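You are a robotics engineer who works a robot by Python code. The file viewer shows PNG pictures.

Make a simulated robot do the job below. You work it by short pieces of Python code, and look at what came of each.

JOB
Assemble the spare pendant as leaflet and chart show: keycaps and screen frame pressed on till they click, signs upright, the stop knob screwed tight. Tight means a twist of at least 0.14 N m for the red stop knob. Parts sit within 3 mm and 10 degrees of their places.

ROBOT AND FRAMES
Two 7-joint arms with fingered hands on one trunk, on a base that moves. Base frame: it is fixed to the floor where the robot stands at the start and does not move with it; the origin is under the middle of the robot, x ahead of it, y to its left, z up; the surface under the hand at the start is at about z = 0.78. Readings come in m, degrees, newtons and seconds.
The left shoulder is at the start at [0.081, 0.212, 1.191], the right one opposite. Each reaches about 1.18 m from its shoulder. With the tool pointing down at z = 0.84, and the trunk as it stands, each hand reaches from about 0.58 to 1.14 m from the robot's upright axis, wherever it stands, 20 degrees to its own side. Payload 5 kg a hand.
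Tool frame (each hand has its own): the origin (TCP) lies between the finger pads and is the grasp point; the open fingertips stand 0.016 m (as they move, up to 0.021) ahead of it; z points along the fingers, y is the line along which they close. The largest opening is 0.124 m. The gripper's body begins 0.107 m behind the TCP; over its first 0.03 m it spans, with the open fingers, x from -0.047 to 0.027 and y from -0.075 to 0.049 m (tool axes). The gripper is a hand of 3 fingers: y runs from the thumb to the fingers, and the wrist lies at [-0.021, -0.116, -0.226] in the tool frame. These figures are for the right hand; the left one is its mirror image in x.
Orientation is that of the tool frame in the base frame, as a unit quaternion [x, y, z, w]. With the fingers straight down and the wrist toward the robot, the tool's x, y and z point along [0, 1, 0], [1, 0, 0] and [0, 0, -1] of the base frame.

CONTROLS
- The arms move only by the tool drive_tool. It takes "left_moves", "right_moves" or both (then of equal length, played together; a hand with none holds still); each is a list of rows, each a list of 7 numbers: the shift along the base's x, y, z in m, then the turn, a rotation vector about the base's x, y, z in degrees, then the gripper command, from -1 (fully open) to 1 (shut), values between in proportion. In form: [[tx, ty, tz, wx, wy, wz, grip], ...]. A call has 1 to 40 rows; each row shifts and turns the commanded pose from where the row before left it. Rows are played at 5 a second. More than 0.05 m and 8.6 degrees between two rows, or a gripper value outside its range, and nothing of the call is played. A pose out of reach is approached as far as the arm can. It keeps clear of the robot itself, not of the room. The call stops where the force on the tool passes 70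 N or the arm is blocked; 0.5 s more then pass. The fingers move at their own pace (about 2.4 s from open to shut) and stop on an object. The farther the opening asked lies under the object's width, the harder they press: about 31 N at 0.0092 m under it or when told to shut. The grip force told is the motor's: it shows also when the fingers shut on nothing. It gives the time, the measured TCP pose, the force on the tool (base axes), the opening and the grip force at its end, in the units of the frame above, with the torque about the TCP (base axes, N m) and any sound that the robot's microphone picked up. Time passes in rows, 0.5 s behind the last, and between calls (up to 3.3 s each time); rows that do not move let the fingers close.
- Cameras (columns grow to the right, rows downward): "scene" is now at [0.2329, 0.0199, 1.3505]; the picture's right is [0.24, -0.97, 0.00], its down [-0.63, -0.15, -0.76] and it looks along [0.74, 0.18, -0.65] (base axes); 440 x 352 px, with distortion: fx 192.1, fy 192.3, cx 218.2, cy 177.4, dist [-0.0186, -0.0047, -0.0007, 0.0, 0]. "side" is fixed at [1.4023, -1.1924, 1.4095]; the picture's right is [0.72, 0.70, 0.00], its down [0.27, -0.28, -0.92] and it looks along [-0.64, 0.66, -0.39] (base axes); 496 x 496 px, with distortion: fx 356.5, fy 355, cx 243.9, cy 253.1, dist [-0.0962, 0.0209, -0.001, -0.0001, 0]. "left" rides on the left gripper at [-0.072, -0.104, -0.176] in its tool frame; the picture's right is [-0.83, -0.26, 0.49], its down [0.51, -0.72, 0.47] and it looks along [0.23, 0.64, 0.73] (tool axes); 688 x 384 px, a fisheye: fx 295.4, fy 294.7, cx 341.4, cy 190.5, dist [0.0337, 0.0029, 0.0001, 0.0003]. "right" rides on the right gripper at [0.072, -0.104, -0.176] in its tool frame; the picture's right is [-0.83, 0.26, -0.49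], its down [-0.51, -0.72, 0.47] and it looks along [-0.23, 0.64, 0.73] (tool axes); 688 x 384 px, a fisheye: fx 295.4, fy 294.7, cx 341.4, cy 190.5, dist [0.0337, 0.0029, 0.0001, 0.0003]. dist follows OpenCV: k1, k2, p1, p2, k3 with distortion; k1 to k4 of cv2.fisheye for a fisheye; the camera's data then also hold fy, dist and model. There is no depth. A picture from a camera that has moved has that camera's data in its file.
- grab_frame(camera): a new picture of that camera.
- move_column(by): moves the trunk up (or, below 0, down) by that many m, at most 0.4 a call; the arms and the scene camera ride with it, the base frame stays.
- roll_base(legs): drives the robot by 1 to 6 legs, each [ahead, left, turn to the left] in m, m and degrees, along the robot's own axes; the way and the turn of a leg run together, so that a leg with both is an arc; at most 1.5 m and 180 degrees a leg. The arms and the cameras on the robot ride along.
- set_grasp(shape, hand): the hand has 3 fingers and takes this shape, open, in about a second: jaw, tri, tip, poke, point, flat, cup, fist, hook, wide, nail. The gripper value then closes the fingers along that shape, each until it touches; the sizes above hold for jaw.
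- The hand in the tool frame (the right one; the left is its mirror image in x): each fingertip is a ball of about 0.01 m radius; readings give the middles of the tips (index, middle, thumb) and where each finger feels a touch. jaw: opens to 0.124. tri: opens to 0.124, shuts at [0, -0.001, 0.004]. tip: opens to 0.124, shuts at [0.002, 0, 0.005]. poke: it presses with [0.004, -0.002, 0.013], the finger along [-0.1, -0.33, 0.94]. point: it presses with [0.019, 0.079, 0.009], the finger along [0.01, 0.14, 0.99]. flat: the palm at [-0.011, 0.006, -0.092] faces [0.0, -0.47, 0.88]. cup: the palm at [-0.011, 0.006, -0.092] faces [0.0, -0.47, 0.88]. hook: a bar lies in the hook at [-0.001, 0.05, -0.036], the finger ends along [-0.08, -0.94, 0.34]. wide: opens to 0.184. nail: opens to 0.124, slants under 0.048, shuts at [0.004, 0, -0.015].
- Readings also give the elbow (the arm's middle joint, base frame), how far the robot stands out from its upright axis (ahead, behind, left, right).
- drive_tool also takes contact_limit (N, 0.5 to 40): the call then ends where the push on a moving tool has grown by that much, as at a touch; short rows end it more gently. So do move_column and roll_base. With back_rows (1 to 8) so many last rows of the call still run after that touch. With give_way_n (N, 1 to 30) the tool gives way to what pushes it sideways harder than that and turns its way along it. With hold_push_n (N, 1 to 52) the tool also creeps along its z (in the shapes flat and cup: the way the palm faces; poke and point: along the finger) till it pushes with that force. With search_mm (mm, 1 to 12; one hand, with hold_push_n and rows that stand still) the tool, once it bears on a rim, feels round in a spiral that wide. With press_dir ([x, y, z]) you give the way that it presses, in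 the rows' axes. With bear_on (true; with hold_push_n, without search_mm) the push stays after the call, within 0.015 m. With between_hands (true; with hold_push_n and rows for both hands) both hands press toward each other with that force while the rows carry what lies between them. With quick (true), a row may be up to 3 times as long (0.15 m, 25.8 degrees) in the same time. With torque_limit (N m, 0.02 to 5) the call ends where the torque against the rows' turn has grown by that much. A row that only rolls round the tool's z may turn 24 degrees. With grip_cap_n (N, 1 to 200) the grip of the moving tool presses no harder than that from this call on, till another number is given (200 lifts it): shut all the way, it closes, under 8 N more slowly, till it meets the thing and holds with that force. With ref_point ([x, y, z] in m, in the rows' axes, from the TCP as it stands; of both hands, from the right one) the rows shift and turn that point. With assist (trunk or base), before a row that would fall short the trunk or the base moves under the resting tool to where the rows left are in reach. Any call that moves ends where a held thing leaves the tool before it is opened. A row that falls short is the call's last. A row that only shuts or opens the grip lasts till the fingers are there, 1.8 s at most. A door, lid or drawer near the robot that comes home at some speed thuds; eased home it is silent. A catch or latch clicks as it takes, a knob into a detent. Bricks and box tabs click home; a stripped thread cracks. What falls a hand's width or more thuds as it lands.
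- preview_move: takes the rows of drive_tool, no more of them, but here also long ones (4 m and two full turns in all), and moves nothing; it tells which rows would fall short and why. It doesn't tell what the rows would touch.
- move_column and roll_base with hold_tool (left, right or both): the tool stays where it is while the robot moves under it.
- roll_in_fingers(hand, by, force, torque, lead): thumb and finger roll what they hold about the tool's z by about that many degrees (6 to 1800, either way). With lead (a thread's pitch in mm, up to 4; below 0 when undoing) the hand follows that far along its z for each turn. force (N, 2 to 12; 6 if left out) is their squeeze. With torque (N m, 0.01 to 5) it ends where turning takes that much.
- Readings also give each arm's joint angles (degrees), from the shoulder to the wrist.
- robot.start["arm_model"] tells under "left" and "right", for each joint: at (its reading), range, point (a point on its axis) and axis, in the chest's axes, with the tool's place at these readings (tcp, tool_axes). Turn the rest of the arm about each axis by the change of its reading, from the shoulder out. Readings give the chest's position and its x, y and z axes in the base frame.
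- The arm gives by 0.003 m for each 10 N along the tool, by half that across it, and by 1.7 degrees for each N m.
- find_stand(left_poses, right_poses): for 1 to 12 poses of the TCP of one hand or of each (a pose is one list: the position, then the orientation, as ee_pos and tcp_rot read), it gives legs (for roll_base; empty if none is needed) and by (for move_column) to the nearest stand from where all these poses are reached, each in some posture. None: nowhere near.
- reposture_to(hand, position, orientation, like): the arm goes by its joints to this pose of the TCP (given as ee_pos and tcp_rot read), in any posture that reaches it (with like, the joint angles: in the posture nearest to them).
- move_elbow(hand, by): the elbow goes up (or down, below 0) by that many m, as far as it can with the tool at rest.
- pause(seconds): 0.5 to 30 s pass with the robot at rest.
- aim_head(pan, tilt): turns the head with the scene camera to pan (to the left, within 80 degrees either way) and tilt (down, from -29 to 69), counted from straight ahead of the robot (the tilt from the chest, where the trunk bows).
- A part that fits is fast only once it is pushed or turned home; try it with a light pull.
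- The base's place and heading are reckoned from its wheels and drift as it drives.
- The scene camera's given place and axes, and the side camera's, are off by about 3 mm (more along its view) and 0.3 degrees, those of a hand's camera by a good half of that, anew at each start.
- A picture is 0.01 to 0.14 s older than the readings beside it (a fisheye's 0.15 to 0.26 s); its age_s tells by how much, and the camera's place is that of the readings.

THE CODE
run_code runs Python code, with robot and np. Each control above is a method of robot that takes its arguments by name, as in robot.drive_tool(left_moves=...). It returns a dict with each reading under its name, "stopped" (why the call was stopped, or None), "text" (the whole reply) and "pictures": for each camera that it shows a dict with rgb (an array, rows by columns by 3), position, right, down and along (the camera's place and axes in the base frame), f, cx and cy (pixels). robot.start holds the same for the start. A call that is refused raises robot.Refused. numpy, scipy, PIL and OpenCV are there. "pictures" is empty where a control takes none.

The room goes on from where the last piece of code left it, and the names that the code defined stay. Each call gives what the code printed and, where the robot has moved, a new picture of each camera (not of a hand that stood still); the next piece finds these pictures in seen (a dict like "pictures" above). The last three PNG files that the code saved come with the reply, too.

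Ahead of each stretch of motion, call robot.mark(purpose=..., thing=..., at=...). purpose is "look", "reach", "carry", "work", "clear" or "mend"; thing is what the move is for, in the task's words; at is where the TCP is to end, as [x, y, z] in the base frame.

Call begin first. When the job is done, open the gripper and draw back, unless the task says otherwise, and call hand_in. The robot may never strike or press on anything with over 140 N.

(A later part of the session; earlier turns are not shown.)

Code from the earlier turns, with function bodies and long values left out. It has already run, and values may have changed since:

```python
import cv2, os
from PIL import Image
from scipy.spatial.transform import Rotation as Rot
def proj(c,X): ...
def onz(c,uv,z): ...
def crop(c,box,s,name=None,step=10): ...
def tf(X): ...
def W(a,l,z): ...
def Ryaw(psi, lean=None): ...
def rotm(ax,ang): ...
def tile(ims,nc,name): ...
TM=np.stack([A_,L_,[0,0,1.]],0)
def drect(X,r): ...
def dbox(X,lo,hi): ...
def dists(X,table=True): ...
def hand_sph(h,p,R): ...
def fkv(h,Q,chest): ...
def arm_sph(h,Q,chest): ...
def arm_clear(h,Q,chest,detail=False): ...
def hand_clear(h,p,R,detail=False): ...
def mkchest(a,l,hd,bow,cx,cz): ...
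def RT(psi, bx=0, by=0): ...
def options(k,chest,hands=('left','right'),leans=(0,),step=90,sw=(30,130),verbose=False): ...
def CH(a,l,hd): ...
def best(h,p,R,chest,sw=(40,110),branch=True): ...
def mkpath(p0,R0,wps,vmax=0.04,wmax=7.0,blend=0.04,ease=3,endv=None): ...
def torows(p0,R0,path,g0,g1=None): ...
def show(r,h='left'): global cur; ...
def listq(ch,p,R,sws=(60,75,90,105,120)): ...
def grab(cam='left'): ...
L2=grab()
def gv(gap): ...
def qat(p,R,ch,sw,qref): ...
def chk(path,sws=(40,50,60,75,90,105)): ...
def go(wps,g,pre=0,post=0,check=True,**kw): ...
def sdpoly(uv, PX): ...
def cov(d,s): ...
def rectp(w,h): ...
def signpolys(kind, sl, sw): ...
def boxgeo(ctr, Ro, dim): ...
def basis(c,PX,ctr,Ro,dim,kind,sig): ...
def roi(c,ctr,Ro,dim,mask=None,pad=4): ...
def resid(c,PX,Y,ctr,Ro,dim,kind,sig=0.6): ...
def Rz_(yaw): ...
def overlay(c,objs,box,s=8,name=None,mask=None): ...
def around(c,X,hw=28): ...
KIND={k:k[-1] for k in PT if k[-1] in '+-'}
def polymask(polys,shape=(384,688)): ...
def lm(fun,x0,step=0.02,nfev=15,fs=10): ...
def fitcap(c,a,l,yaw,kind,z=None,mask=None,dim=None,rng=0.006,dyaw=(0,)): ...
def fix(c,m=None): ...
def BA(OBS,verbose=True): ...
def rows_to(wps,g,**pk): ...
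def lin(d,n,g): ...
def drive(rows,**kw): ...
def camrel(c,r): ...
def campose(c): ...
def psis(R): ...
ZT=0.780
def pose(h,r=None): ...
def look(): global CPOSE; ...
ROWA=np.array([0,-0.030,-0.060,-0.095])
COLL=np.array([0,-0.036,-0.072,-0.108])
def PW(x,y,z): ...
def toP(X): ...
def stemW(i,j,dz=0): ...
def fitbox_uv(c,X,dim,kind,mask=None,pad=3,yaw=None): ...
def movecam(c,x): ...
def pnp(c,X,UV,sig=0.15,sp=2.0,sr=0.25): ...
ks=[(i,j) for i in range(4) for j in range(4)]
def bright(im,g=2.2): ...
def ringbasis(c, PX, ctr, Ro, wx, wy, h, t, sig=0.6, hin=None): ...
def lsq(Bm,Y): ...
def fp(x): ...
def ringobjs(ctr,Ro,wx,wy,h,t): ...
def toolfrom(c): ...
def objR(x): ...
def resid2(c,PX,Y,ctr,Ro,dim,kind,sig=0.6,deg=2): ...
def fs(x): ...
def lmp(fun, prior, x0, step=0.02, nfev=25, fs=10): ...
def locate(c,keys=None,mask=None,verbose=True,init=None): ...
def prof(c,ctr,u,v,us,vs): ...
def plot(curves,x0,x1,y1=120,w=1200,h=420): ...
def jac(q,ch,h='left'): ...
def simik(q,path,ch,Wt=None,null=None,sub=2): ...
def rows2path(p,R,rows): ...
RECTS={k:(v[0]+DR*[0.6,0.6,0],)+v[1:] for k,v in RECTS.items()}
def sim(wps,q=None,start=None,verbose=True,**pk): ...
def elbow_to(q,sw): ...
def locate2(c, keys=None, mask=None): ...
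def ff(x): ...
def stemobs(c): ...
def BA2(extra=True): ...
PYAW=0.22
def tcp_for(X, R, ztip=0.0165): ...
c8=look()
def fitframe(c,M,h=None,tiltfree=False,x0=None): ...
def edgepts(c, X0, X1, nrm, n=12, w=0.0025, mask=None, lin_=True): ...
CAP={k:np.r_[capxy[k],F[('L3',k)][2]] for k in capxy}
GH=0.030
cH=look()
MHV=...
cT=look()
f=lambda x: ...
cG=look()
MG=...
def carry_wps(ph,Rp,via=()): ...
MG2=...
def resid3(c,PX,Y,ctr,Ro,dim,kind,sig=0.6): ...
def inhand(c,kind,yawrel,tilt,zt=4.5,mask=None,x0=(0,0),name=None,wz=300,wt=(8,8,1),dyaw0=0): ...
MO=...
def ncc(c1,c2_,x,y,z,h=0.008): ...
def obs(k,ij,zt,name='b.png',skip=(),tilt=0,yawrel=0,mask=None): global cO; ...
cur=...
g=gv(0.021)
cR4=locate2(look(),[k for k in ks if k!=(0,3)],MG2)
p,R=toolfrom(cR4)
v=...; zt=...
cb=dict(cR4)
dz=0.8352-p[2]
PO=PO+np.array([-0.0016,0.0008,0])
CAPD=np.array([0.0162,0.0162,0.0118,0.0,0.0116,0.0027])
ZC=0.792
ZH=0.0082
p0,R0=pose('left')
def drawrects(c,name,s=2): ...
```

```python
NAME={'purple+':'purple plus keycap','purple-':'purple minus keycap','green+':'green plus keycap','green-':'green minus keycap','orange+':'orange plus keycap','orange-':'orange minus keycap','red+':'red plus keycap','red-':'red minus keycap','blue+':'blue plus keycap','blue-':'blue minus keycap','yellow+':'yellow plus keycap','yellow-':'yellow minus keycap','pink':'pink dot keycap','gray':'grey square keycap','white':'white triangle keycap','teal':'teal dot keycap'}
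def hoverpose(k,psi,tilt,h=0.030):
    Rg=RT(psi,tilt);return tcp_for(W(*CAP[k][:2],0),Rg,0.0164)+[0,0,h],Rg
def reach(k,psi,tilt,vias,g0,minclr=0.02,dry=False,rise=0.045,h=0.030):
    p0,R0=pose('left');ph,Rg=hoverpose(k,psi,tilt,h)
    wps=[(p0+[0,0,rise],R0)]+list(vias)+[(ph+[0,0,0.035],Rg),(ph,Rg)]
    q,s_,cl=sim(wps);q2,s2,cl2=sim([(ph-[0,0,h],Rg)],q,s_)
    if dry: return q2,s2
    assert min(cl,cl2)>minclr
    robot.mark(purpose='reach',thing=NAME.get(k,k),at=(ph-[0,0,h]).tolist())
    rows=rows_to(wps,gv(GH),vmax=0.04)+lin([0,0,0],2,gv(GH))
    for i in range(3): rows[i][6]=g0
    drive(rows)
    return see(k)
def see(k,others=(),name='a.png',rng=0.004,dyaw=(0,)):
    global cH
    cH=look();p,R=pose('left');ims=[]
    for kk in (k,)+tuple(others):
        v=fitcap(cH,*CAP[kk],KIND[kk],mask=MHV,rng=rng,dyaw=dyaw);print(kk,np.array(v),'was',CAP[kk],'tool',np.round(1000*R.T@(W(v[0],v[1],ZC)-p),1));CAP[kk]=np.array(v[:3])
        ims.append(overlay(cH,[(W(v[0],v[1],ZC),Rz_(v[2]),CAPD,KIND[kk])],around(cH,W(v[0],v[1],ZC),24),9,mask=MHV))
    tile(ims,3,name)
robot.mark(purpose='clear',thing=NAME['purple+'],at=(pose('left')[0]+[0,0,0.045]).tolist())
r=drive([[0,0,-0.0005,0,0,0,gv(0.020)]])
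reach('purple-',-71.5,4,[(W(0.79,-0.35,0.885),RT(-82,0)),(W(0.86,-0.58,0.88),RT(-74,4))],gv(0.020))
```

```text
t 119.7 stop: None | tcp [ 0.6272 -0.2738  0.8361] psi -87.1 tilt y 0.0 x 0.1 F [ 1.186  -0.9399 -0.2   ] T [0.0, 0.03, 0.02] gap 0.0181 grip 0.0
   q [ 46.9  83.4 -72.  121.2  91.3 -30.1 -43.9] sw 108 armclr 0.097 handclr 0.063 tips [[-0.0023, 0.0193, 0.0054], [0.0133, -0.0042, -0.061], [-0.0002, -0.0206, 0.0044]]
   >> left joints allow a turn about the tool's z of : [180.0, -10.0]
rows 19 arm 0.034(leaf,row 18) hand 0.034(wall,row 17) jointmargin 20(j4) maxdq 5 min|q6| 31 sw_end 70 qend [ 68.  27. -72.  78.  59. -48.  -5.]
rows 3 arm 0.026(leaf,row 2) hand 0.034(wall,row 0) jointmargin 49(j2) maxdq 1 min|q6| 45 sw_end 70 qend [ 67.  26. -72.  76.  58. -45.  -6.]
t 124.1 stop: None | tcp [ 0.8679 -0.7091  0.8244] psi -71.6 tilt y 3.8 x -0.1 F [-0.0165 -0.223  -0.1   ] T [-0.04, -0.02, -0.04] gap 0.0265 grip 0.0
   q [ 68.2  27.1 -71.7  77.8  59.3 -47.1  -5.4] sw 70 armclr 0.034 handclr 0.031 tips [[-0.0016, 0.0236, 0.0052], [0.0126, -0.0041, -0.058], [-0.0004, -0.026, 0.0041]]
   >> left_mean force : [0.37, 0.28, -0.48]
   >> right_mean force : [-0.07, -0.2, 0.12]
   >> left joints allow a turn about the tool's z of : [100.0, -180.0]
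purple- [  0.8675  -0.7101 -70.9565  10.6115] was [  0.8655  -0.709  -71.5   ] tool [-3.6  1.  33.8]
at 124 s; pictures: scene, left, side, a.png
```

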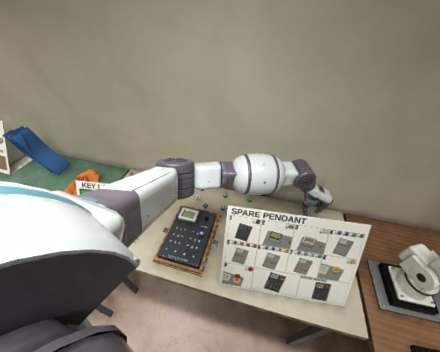

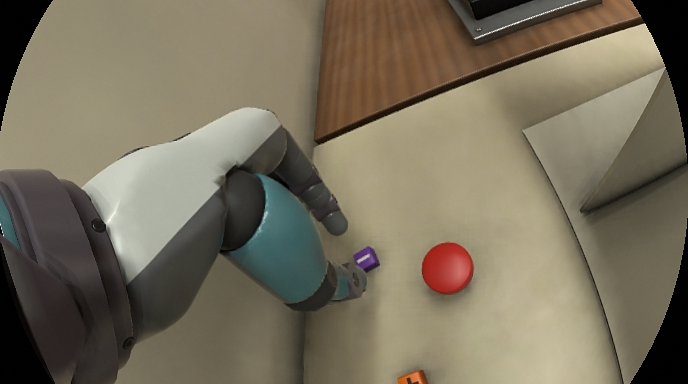

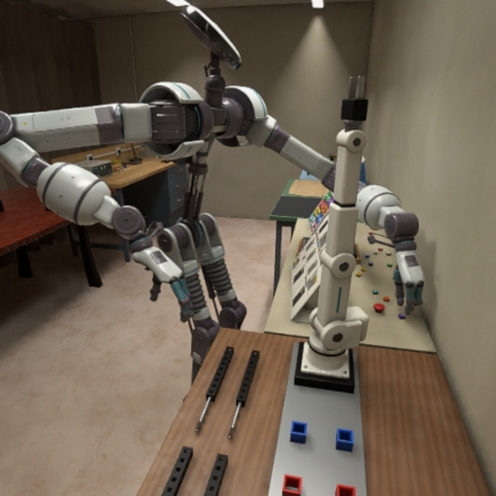

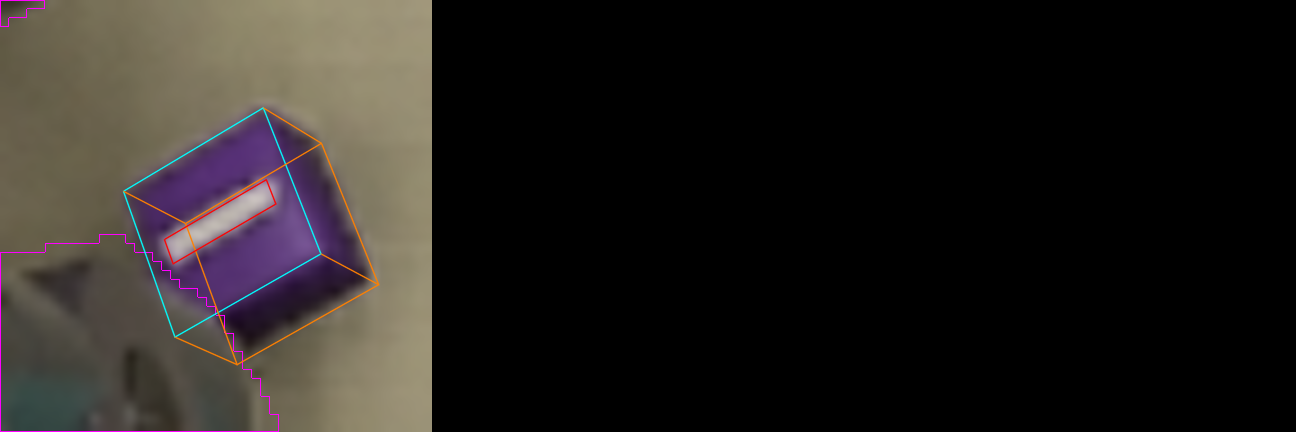

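```python
cKnob=cH
PC=np.array([-0.0012,-0.0003,0.005])   # middle of the pinch in the tool frame
def grasp(k,psi,tilt,lift=0.0008,force=16,zb=0.0114):
    global cT,cG,GR
    Rg=RT(psi,tilt);g=gv(GH)
    pg=W(*CAP[k][:2],ZT+zb)-Rg@PC
    rows=rows_to([(pg+[0,0,0.003],Rg)],g,vmax=0.005,ease=1)+lin([0,0,-0.010],10,g)
    r=drive(rows,contact_limit=3)
    assert r['stopped'] is not None,'no touch'
    cT=look();p,R=pose('left');pin=p+R@PC;ztop=pin[2]-zb+0.012;zc=ztop
    v=fitcap(cT,*CAP[k],KIND[k],z=zc,mask=MHV,rng=0.003);d=W(v[0],v[1],pin[2])-pin
    y=TM@R[:,1];psi_now=np.degrees(np.arctan2(y[1],y[0]));dy=(v[2]-psi_now+45)%90-45
    print('pinch height over table %.1f'%(1000*(pin[2]-ZT)),'cap',np.array(v),'offset tool',np.round(1000*R.T@d,1),'dyaw %.1f'%dy)
    assert np.linalg.norm(d)<0.005 and abs(pin[2]-ZT-zb)<0.004
    r=drive([[d[0],d[1],lift,0,0,float(dy) if abs(dy)>1 else 0,gv(0.022)],[0,0,0,0,0,0,1],[0,0,0,0,0,0,1]],grip_cap_n=force)
    cG=look();GR=dict(k=k,tilt=tilt,zt=5.0+zb*1000-12+lift*1000,yawrel=round((v[2]-psi-90)/90)*90)
    x,e,X,Ro=inhand(cG,KIND[k],GR['yawrel'],tilt,zt=GR['zt'],mask=MG,name='b.png');print(GR,x,e)
    CAP[k]=np.array(v[:3])
grasp('purple-',CAP['purple-'][2],4)
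```

```text
t 126.7 stop: stopped in row 10 (left hand): the force on the tool changed by as much as was asked; the commanded pose now lies on the row's line, as far along as the tool got | tcp [ 0.8659 -0.7103  0.7969] psi -70.7 tilt y 3.6 x 0.2 F [-0.3072 -0.5154  0.8   ] T [-0.03, -0.03, 0.02] gap 0.0288 grip 0.2
   q [ 66.8  25.8 -71.8  75.3  57.8 -45.7  -5. ] sw 69 armclr 0.026 handclr 0.032 tips [[-0.0024, 0.0252, 0.0047], [0.0126, -0.0041, -0.058], [-0.0004, -0.026, 0.0041]]
   >> left_touch : [[-0.005, 0.0272, 0.0173], None, None]
   >> left joints allow a turn about the tool's z of : [90.0, -170.0]
   >> stopped in row 10 (left hand) : the force on the tool changed by as much as was asked; the commanded pose now lies on the row's line, as far along as the tool got
pinch height over table 12.8 cap [  0.8641  -0.7089 -69.7613  12.1812] offset tool [ 0.3 -1.5  0. ] dyaw 1.0
t 128.2 stop: stopped in row 3 (left hand): the held thing left the tool; the commanded pose is now the measured one | tcp [ 0.8653 -0.708   0.8023] psi -70.7 tilt y 3.7 x 0.3 F [-0.5501  0.4443  2.4   ] T [0.01, 0.03, 0.03] gap 0.0192 grip 7.3
   q [ 66.9  26.1 -71.7  76.   57.8 -46.1  -4.7] sw 69 armclr 0.027 handclr 0.033 tips [[-0.0022, 0.0136, 0.0037], [0.0123, -0.0031, -0.0616], [0.0003, -0.0148, 0.0018]]
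   >> left_mean force : [-0.38, 0.45, 4.56]
   >> left_touch : [None, None, [-0.0008, -0.0099, 0.0093]]
   >> right_mean force : [0.22, 0.12, -0.18]
   >> left joints allow a turn about the tool's z of : [90.0, -170.0]
   >> stopped in row 3 (left hand) : the held thing left the tool; the commanded pose is now the measured one
{'k': 'purple-', 'tilt': 4, 'zt': 5.199999999999998, 'yawrel': -90} [-0.7683  0.4824  5.1992 -0.8597  7.5264  0.6225] 8.075708550597952
at 128 s; pictures: scene, left, side, b.png
```

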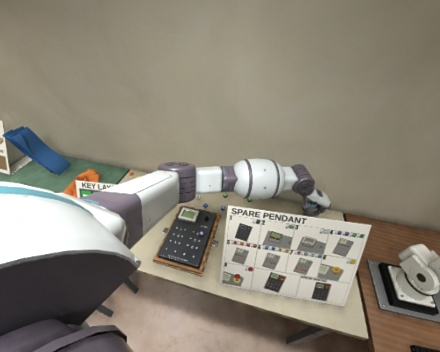

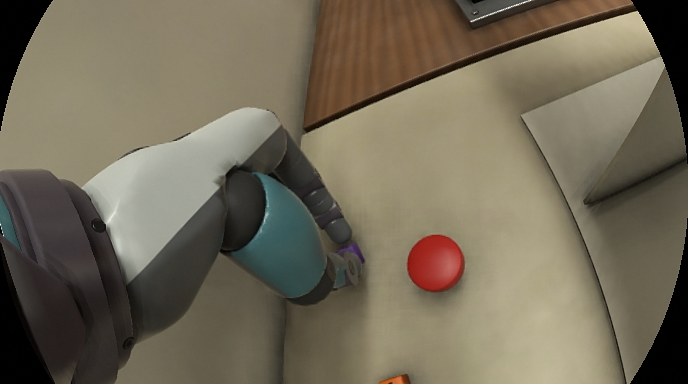

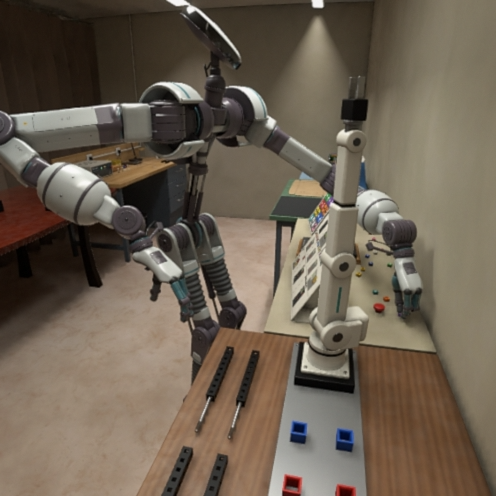

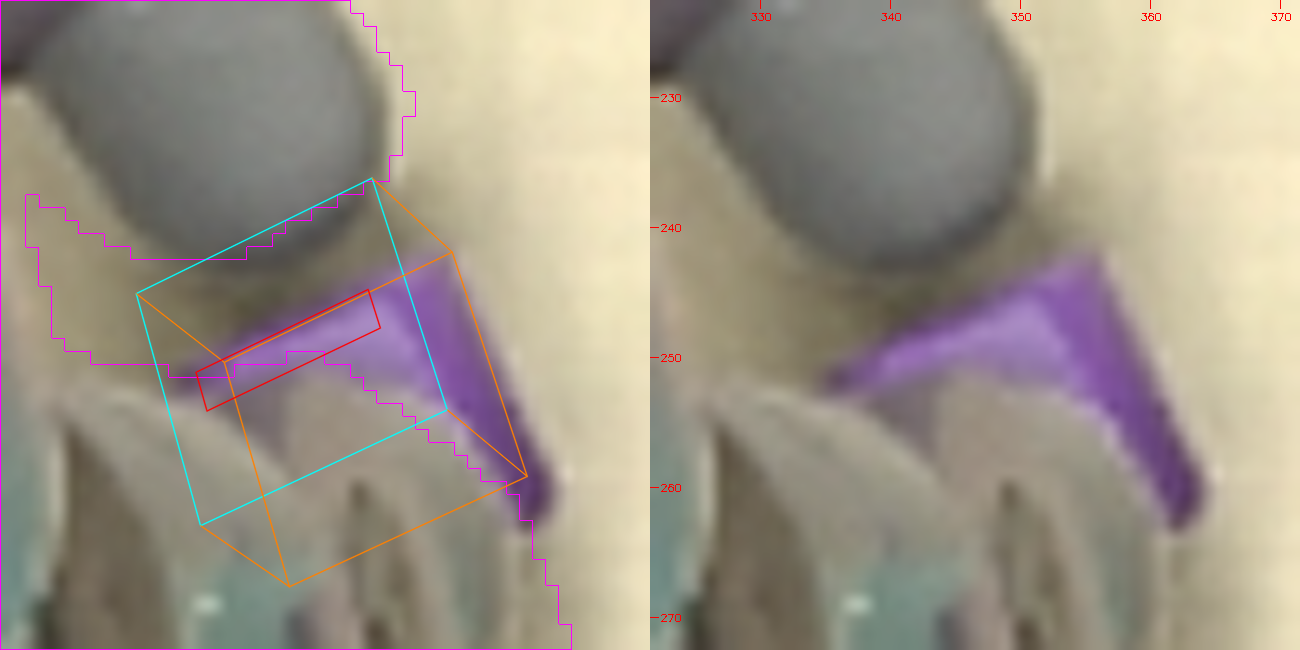

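```python
import inspect
c=look()
print(c.keys())
print(cur.keys())
```

```text
dict_keys(['position', 'right', 'down', 'along', 'f', 'cx', 'cy', 'fy', 'dist', 'model', 'age_s', 'rgb', 'raw'])
dict_keys(['stopped', 'text', 'time_s', 'left_ee_pos', 'left_tcp_rot', 'left_contact_force', 'left_mean force', 'left_wrist_torque', 'left_finger_gap', 'left_finger_force', 'left_shape', 'left_fingertips', 'left_touch', 'left_joint angles', 'left_elbow', 'right_ee_pos', 'right_tcp_rot', 'right_contact_force', 'right_mean force', 'right_wrist_torque', 'right_finger_gap', 'right_finger_force', 'right_shape', 'right_fingertips', 'right_joint angles', 'right_elbow', "left joints allow a turn about the tool's z of", 'trunk travel left (down, up)', 'robot x, y, heading', 'stands out', 'chest position', 'chest axes', 'head pan, tilt', 'stopped in row 3 (left hand)', 'pictures'])
at 129 s; pictures: none, as the robot has not moved
```

```python
from PIL import Image
Image.fromarray(c['rgb']).save('a.png')
crop(c,(290,140,450,300),6,'b.png')
```

```text
at 129 s; pictures: a.png, b.png
```

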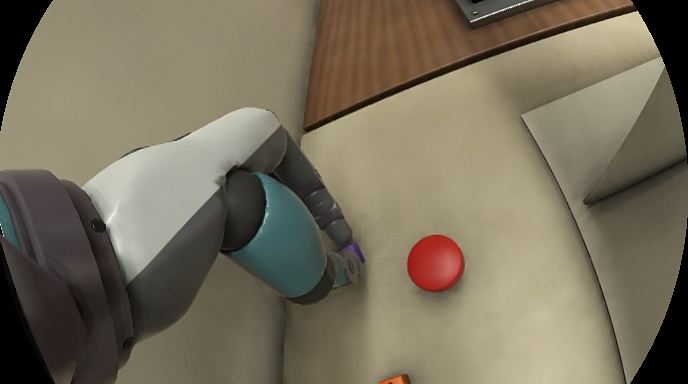

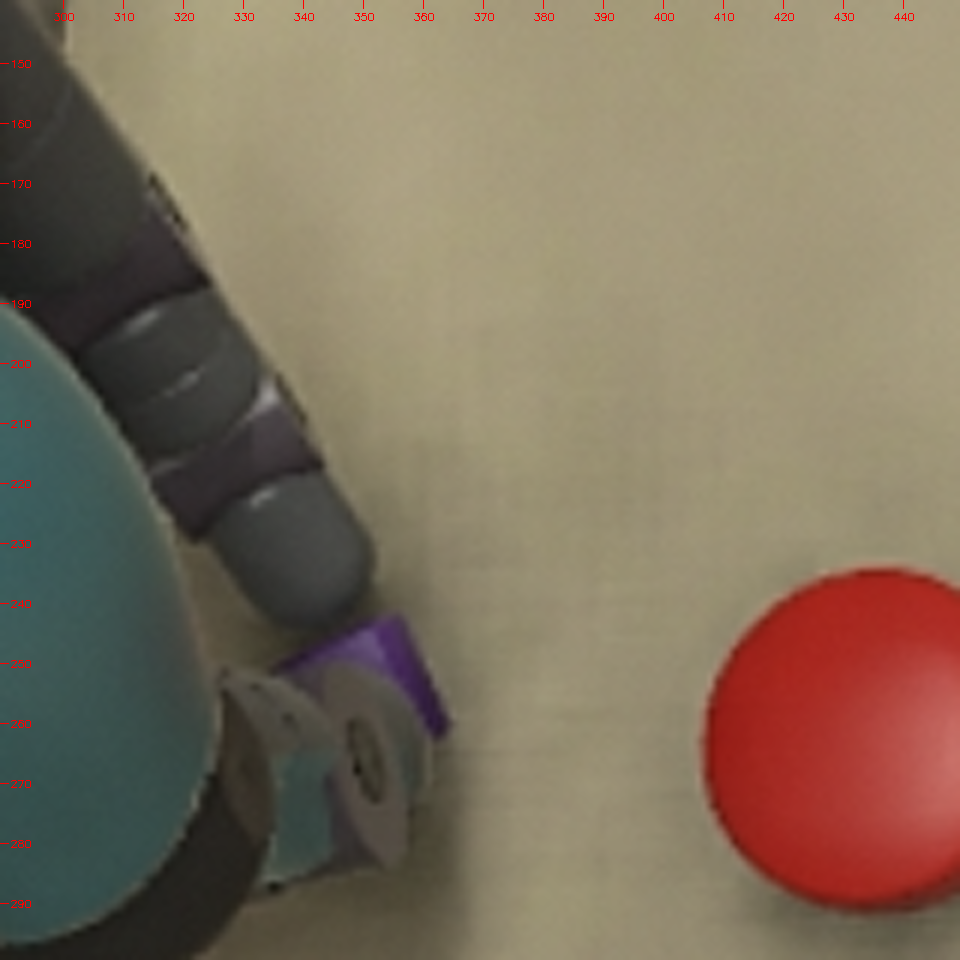

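```python
show(cur)
print(cur['left_touch'])
p,R=pose('left')
for uv in [(355,243),(357.5,244),(364,260),(362,262),(336,251)]:
    for z in (ZT,ZC,ZT+0.016):
        X=onz(c,uv,z);print(uv,z,tf(X),np.round(1000*R.T@(X-p),1))
cb=dict(c);cb['rgb']=bright(c['rgb'],1.7)
bx=(320,225,380,285)
tile([crop(cb,bx,12),overlay(cb,[(W(*CAP['purple-'][:2],ZC),Rz_(CAP['purple-'][2]),CAPD,'-')],bx,12)],2,'a.png')
cs=grab('side');Image.fromarray(cs['rgb']).save('b.png')
print(proj(cs,W(0.864,-0.709,ZC)))
cs2=grab('scene');print(proj(cs2,W(0.864,-0.709,ZC)))
```

```text
t 128.2 stop: stopped in row 3 (left hand): the held thing left the tool; the commanded pose is now the measured one | tcp [ 0.8653 -0.708   0.8023] psi -70.7 tilt y 3.7 x 0.3 F [-0.5501  0.4443  2.4   ] T [0.01, 0.03, 0.03] gap 0.0192 grip 7.3
   q [ 66.9  26.1 -71.7  76.   57.8 -46.1  -4.7] sw 69 armclr 0.027 handclr 0.033 tips [[-0.0022, 0.0136, 0.0037], [0.0123, -0.0031, -0.0616], [0.0003, -0.0148, 0.0018]]
   >> left_mean force : [-0.38, 0.45, 4.56]
   >> left_touch : [None, None, [-0.0008, -0.0099, 0.0093]]
   >> right_mean force : [0.22, 0.12, -0.18]
   >> left joints allow a turn about the tool's z of : [90.0, -170.0]
   >> stopped in row 3 (left hand) : the held thing left the tool; the commanded pose is now the measured one
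[None, None, [-0.0008, -0.0099, 0.0093]]
(355, 243) 0.78 [ 0.8644 -0.7199  0.78  ] [-6.   9.7 20.5]
(355, 243) 0.792 [ 0.8574 -0.7148  0.792 ] [-10.1   2.4   8.2]
(355, 243) 0.796 [ 0.855  -0.7131  0.796 ] [-11.4   0.    4.1]
(357.5, 244) 0.78 [ 0.862  -0.7186  0.78  ] [-7.7  7.7 20.4]
(357.5, 244) 0.792 [ 0.8552 -0.7135  0.792 ] [-11.7   0.6   8.1]
(357.5, 244) 0.796 [ 0.8529 -0.7119  0.796 ] [-13.1  -1.8   4. ]
(364, 260) 0.78 [ 0.8564 -0.7042  0.78  ] [-8.3 -7.8 20.4]
(364, 260) 0.792 [ 0.8499 -0.7     0.792 ] [-12.3 -14.    8.1]
(364, 260) 0.796 [ 0.8477 -0.6986  0.796 ] [-13.6 -16.    4. ]
(362, 262) 0.78 [ 0.8582 -0.7028  0.78  ] [-6.2 -8.5 20.5]
(362, 262) 0.792 [ 0.8515 -0.6988  0.792 ] [-10.3 -14.6   8.3]
(362, 262) 0.796 [ 0.8493 -0.6974  0.796 ] [-11.6 -16.6   4.2]
(336, 251) 0.78 [ 0.8828 -0.7162  0.78  ] [12.6 12.3 21.7]
(336, 251) 0.792 [ 0.8746 -0.7113  0.792 ] [7.3 4.9 9.4]
(336, 251) 0.796 [ 0.8719 -0.7097  0.796 ] [5.6 2.5 5.2]
[400.834  314.5406]
[310.7182 216.9138]
at 129 s; pictures: a.png, b.png
```

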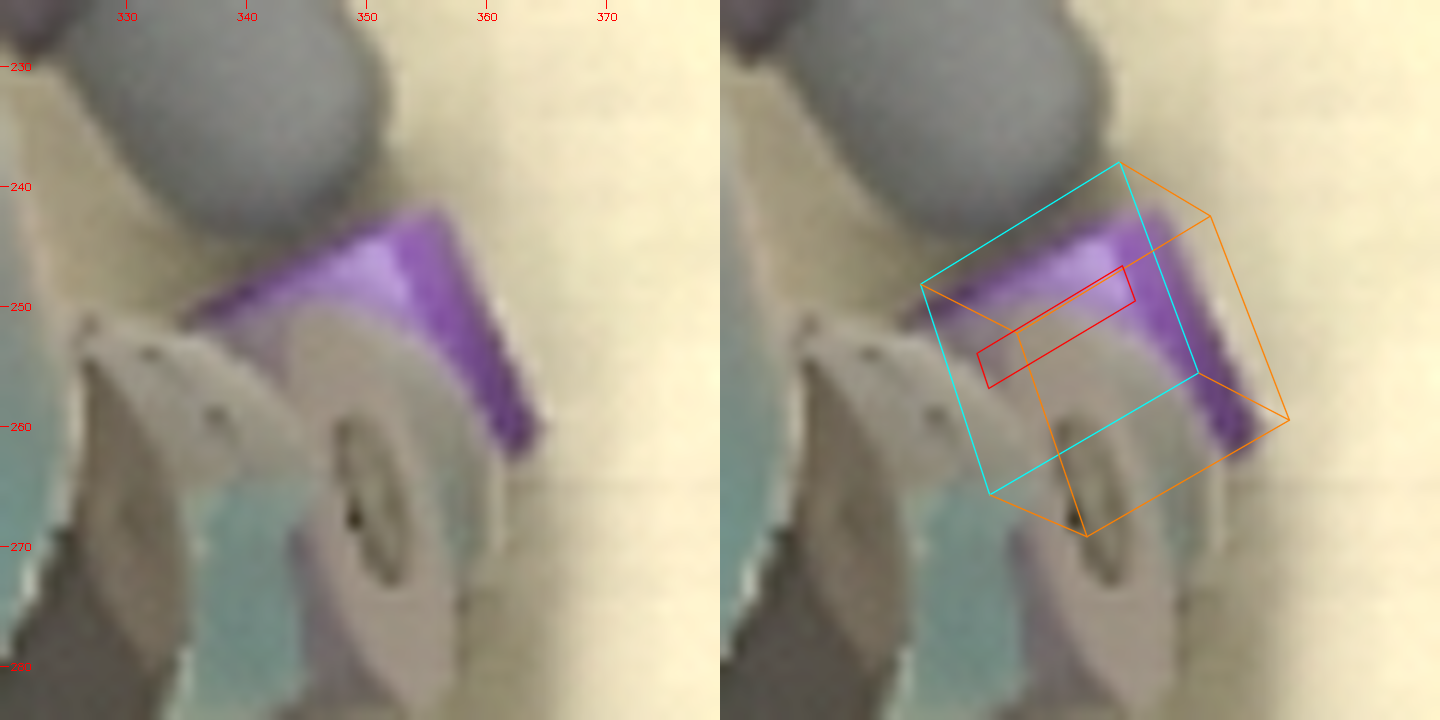

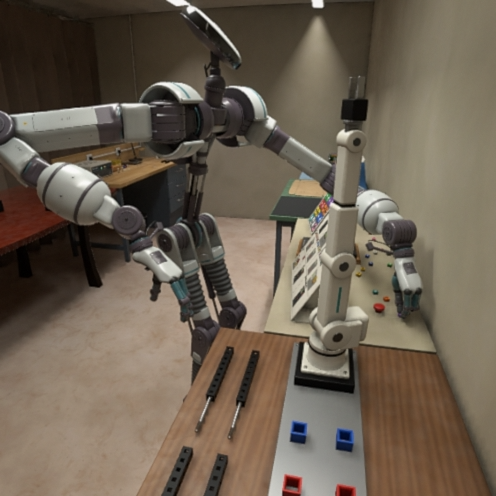

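```python
p,R=pose('left')
robot.mark(purpose='mend',thing='purple minus keycap',at=(p+[0,0,0.005]).tolist())
r=drive([[0,0,0.002,0,0,0,gv(0.020)],[0,0,0.002,0,0,0,gv(0.030)],[0,0,0.001,0,0,0,gv(0.030)],[0,0,0,0,0,0,gv(0.030)]])
see('purple-',dyaw=(-10,0,10))
cb=dict(cH);cb['rgb']=bright(cH['rgb'],1.7)
crop(cb,(310,210,400,300),10,'b.png')
```

```text
t 129.7 stop: None | tcp [ 0.8663 -0.7081  0.8055] psi -70.7 tilt y 3.6 x 0.2 F [-1.0638  0.1685  0.5   ] T [0.0, -0.02, 0.01] gap 0.0329 grip 0.0
   q [ 67.1  26.3 -71.6  76.3  57.8 -46.4  -4.6] sw 69 armclr 0.028 handclr 0.032 tips [[-0.0005, 0.0249, 0.005], [0.0134, -0.0041, -0.0583], [0.0002, -0.0255, 0.0032]]
   >> left joints allow a turn about the tool's z of : [90.0, -170.0]
purple- [  0.8635  -0.707  -75.8535  10.5964] was [  0.8641  -0.7089 -69.7613] tool [-2.1 -2.7 12.9]
at 130 s; pictures: scene, left, side, a.png, b.png
```

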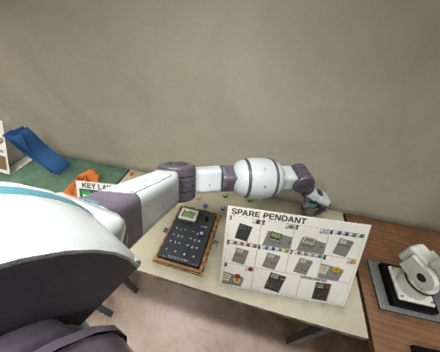

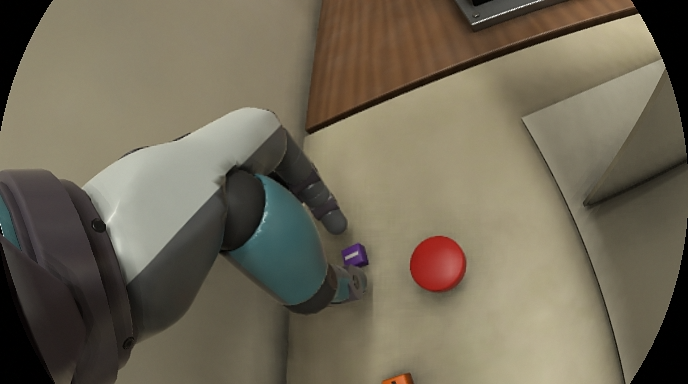

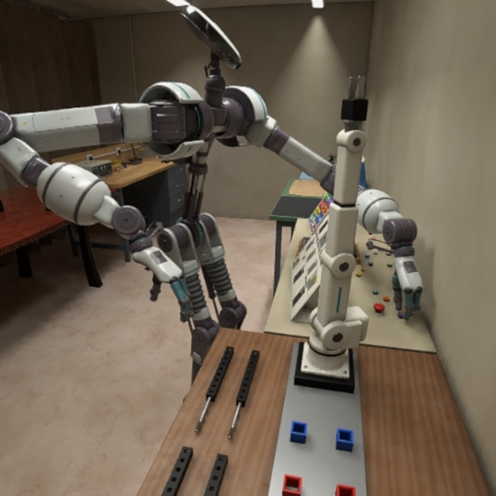

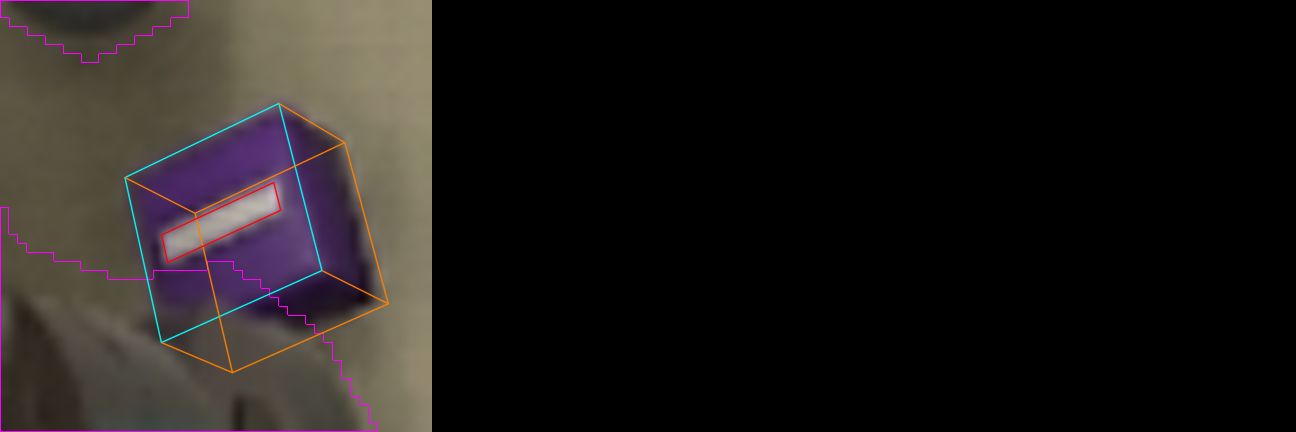

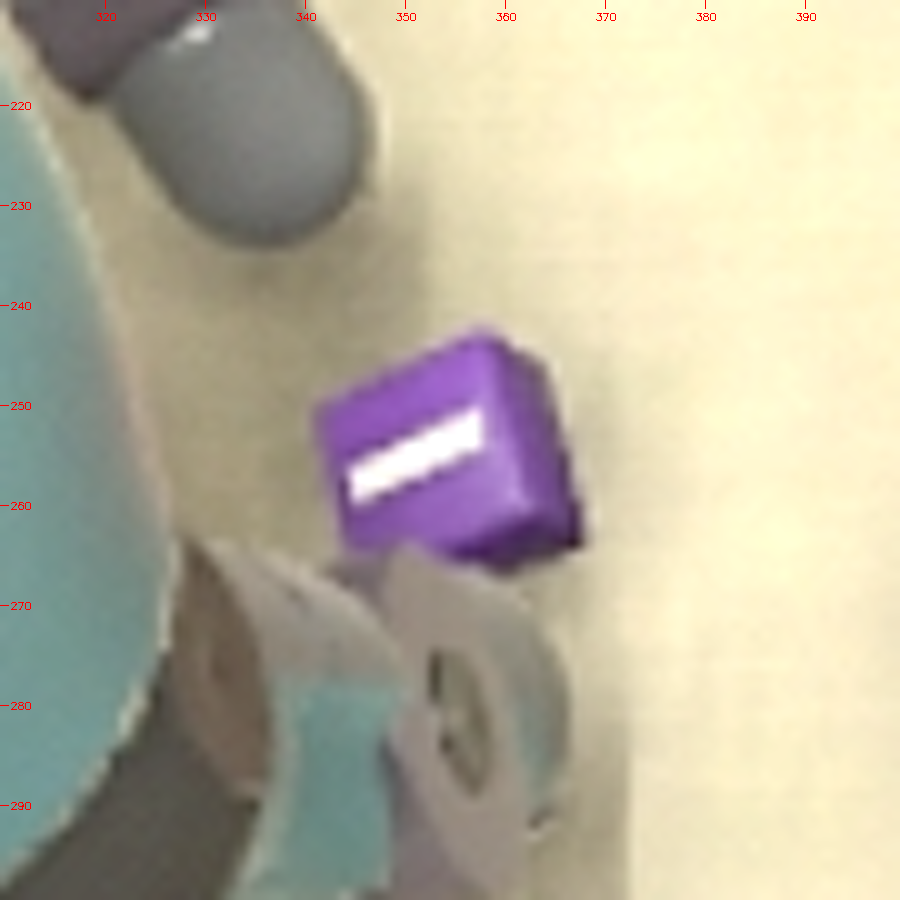

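```python
BY=-4.0
def RT(psi,bx=0,by=None):
    by=BY if by is None else by
    return Ryaw(psi)@rotm([0,1,0],np.radians(bx))@rotm([1,0,0],np.radians(by))
ph,Rg=hoverpose('purple-',-75.5,4,0.0)
q,s_,cl=sim([(ph,Rg)])
for tl in (4,0):
    Rp=RT(0,tl);php=stemW(0,2,0.0145)-Rp@np.array([-0.0012,-0.0003,0.0045])
    print(tf(php))
    wps=[(ph+[0,0,0.06],Rg),(W(0.86,-0.58,0.88),RT(-74,tl)),(W(0.79,-0.32,0.88),RT(-66,tl)),(W(0.67,-0.23,0.878),RT(-35,tl)),(np.r_[php[:2],0.870],Rp),(php,Rp)]
    sim(wps,q,s_)
print(ROWA,COLL,PO,PYAW)
```

```text
rows 3 arm 0.026(leaf,row 2) hand 0.035(wall,row 0) jointmargin 49(j2) maxdq 4 min|q6| 41 sw_end 70 qend [ 66.  28. -71.  76.  64. -41. -14.]
[ 0.6287 -0.2389  0.8417]
rows 25 arm 0.028(leaf,row 0) hand 0.039(wall,row 0) jointmargin 3(j4) maxdq 19 min|q6| 28 sw_end 104 qend [ 32.  79. -67. 138.   1. -74.  98.]
[ 0.6287 -0.2386  0.8416]
rows 25 arm 0.028(leaf,row 0) hand 0.036(wall,row 4) jointmargin 4(j4) maxdq 21 min|q6| 26 sw_end 108 qend [ 32.  82. -69. 138.   0. -69. 102.]
[ 0.    -0.03  -0.06  -0.095] [ 0.    -0.036 -0.072 -0.108] [ 0.6284 -0.1678  0.8226] 0.22
at 130 s; pictures: none, as the robot has not moved
```

```python
robot.mark(purpose='mend',thing='purple minus keycap',at=ph.tolist())
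grasp('purple-',-75.5,4,lift=-0.0008,force=12,zb=0.0105)
```

```text
t 131.4 stop: stopped in row 6 (left hand): the force on the tool changed by as much as was asked; the commanded pose now lies on the row's line, as far along as the tool got | tcp [ 0.8643 -0.706   0.7986] psi -75.7 tilt y 3.8 x -3.8 F [-0.0182  0.3601 -0.5   ] T [-0.01, -0.02, -0.02] gap 0.0332 grip 0.1
   q [ 65.7  27.5 -71.   75.9  64.  -41.6 -14.5] sw 70 armclr 0.027 handclr 0.038 tips [[-0.0005, 0.0249, 0.005], [0.0129, -0.0037, -0.0562], [0.0002, -0.0255, 0.0032]]
   >> left joints allow a turn about the tool's z of : [100.0, -200.0]
   >> stopped in row 6 (left hand) : the force on the tool changed by as much as was asked; the commanded pose now lies on the row's line, as far along as the tool got
pinch height over table 13.7 cap [  0.8623  -0.7049 -74.6393  14.4677] offset tool [-0.8 -2.  -0.2] dyaw 1.2
t 133.2 stop: None | tcp [ 0.8626 -0.7039  0.7996] psi -74.8 tilt y 3.8 x -4.2 F [-0.9614  0.3403  2.2   ] T [-0.01, -0.04, 0.02] gap 0.013 grip 5.2
   q [ 65.2  27.9 -70.7  76.8  62.5 -41.1 -12.6] sw 69 armclr 0.025 handclr 0.040 tips [[-0.0027, 0.0139, 0.0046], [0.0134, -0.0053, -0.061], [0.0005, -0.0168, 0.0031]]
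   >> left_mean force : [-0.09, 0.29, 2.35]
   >> left_touch : [[-0.0019, 0.0081, 0.0081], None, [-0.001, -0.0088, 0.0076]]
   >> right_mean force : [0.05, 0.17, 0.0]
   >> left joints allow a turn about the tool's z of : [100.0, -200.0]
{'k': 'purple-', 'tilt': 4, 'zt': 2.7, 'yawrel': -90} [-1.2959 -2.3413  2.7028 -4.9056  5.861  -3.4751] 8.123876400507823
at 133 s; pictures: scene, left, side, b.png
```

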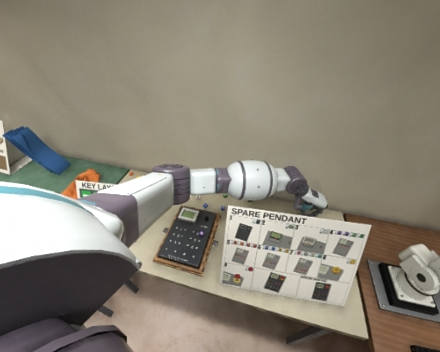

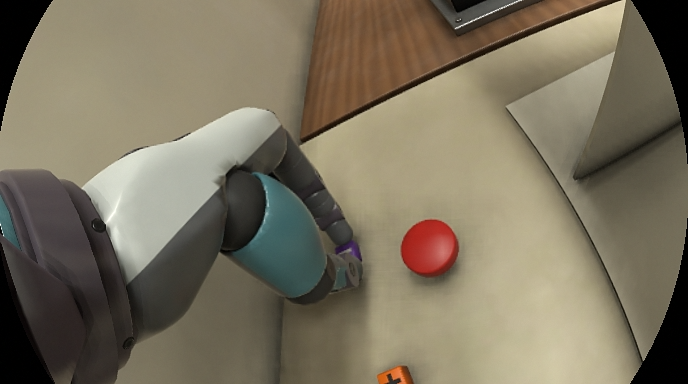

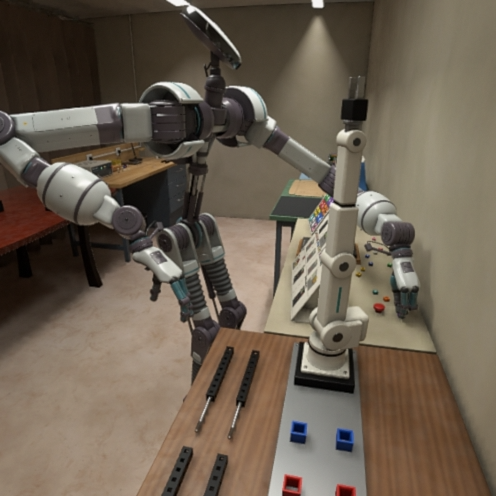

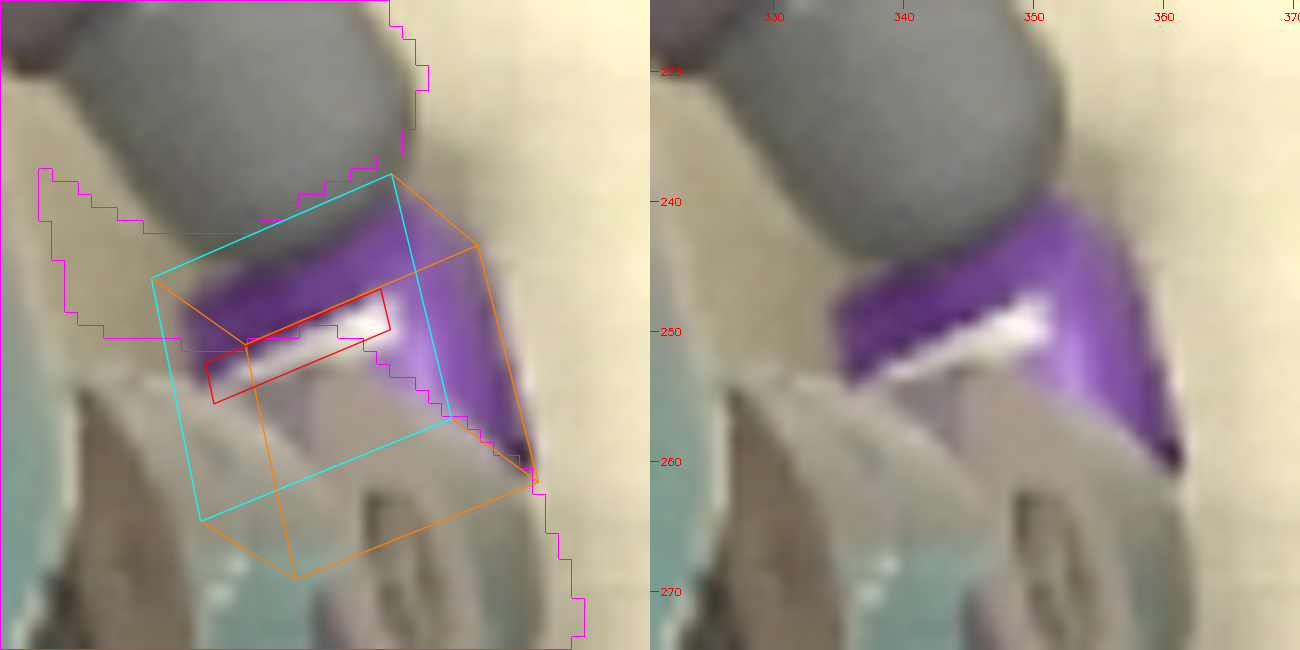

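```python
BY=-1.5
p,R=pose('left');Rg=RT(-74.8,4)
w=np.degrees(Rot.from_matrix(Rg@R.T).as_rotvec())
g=gv(0.021)
rows=[[0,0,0,0,0,0,g],[0,0,-0.001,*[float(x) for x in w],g]]+lin([0,0,-0.007],7,g)
r=drive(rows,contact_limit=4)
cT=look()
cb=dict(cT);cb['rgb']=bright(cT['rgb'],1.7)
crop(cb,(310,210,400,300),10,'b.png')
```

```text
t 135.5 stop: stopped in row 5 (left hand): the force on the tool changed by as much as was asked; the commanded pose now lies on the row's line, as far along as the tool got | tcp [ 0.8645 -0.7037  0.7974] psi -74.8 tilt y 4.3 x -1.2 F [0.2907 0.2924 2.1   ] T [-0.01, 0.04, -0.04] gap 0.0198 grip 0.1
   q [ 66.3  27.  -71.5  76.   61.5 -44.  -11.6] sw 70 armclr 0.027 handclr 0.037 tips [[-0.0031, 0.0173, 0.0058], [0.0134, -0.0053, -0.061], [0.0002, -0.0218, 0.0032]]
   >> left_touch : [None, None, [-0.0037, -0.0251, 0.0154]]
   >> left joints allow a turn about the tool's z of : [90.0, -190.0]
   >> stopped in row 5 (left hand) : the force on the tool changed by as much as was asked; the commanded pose now lies on the row's line, as far along as the tool got
at 135 s; pictures: scene, left, side, b.png
```

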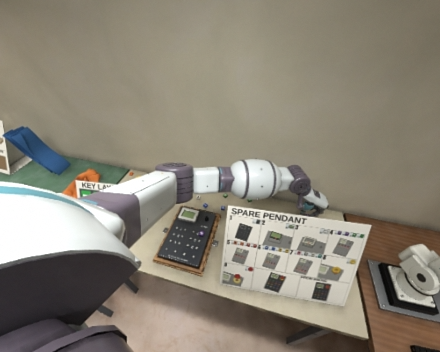

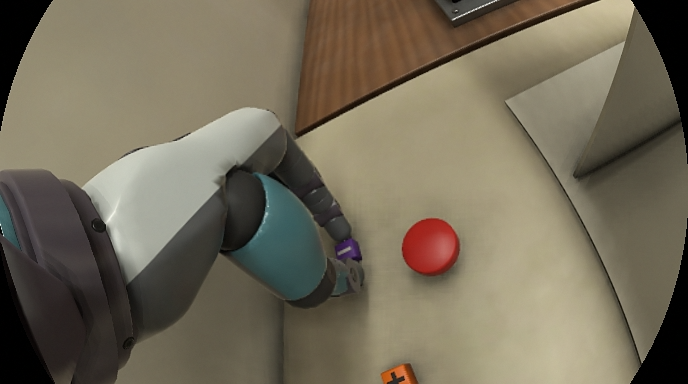

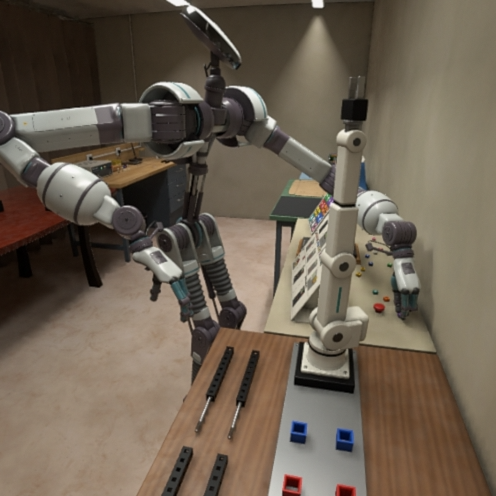

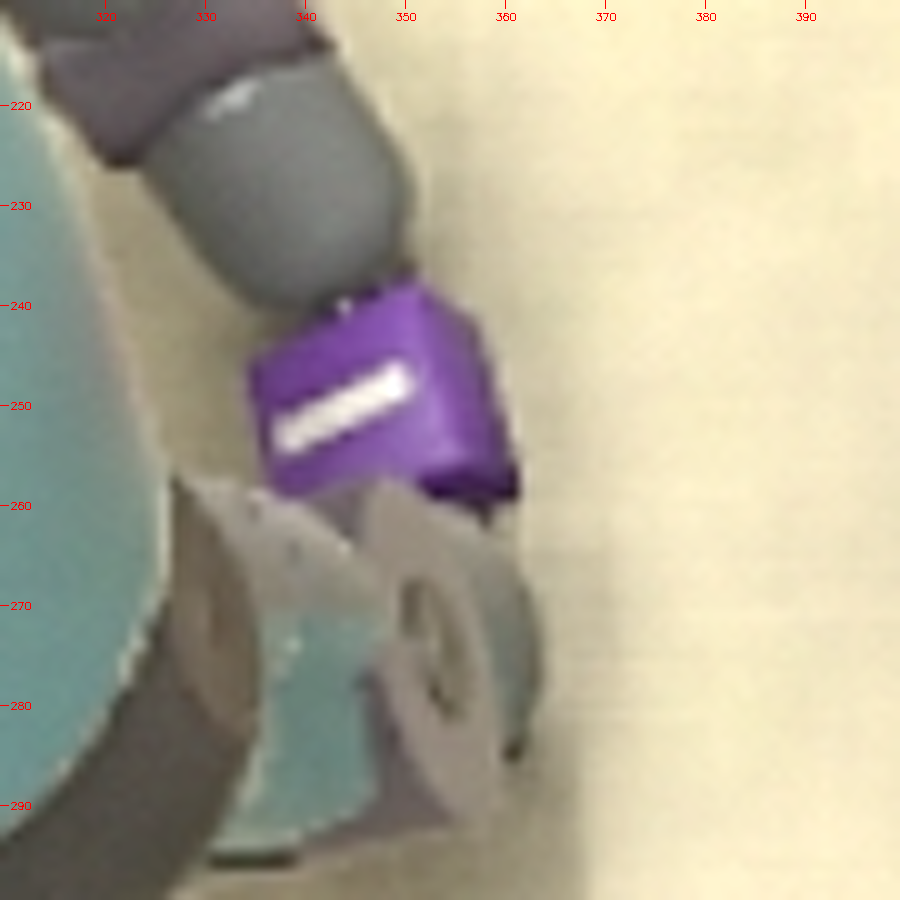

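```python
r=drive([[0,0,-0.0005,0,0,0,1],[0,0,0,0,0,0,1],[0,0,0,0,0,0,1]],grip_cap_n=12)
cG=look()
for zt in (3.5,4.5,5.5):
    x,e,X,Ro=inhand(cG,'-',-90,4,zt=zt,mask=MG,name='b.png' if zt==4.5 else None);print(zt,x,e,tf(X))
```

```text
t 137.1 stop: None | tcp [ 0.862  -0.7046  0.7973] psi -74.8 tilt y 4.3 x -1.3 F [0.5979 0.8078 2.9   ] T [-0.02, 0.0, 0.03] gap 0.012 grip 11.7
   q [ 66.2  26.9 -71.5  76.   61.4 -43.9 -11.5] sw 70 armclr 0.026 handclr 0.040 tips [[-0.0031, 0.0145, 0.005], [0.0132, -0.0037, -0.0673], [-0.0007, -0.0165, 0.0026]]
   >> left_mean force : [0.05, 0.42, 3.14]
   >> left_touch : [[-0.0023, 0.007, 0.0069], None, [-0.0015, -0.01, 0.0073]]
   >> right_mean force : [0.03, -0.01, 0.09]
   >> left joints allow a turn about the tool's z of : [90.0, -190.0]
3.5 [-1.5282 -1.2478  3.5033 -7.104   5.1199 -2.6188] 6.932602165260041 [ 0.8612 -0.7051  0.7934]
4.5 [-1.1103 -0.6596  4.5031 -7.0686  5.0271 -2.5354] 6.8922192651272125 [ 0.8618 -0.7055  0.7924]
5.5 [-0.6916 -0.0576  5.503  -6.6     5.0729 -1.9364] 6.853719873870526 [ 0.8623 -0.706   0.7915]
at 137 s; pictures: scene, left, side, b.png
```

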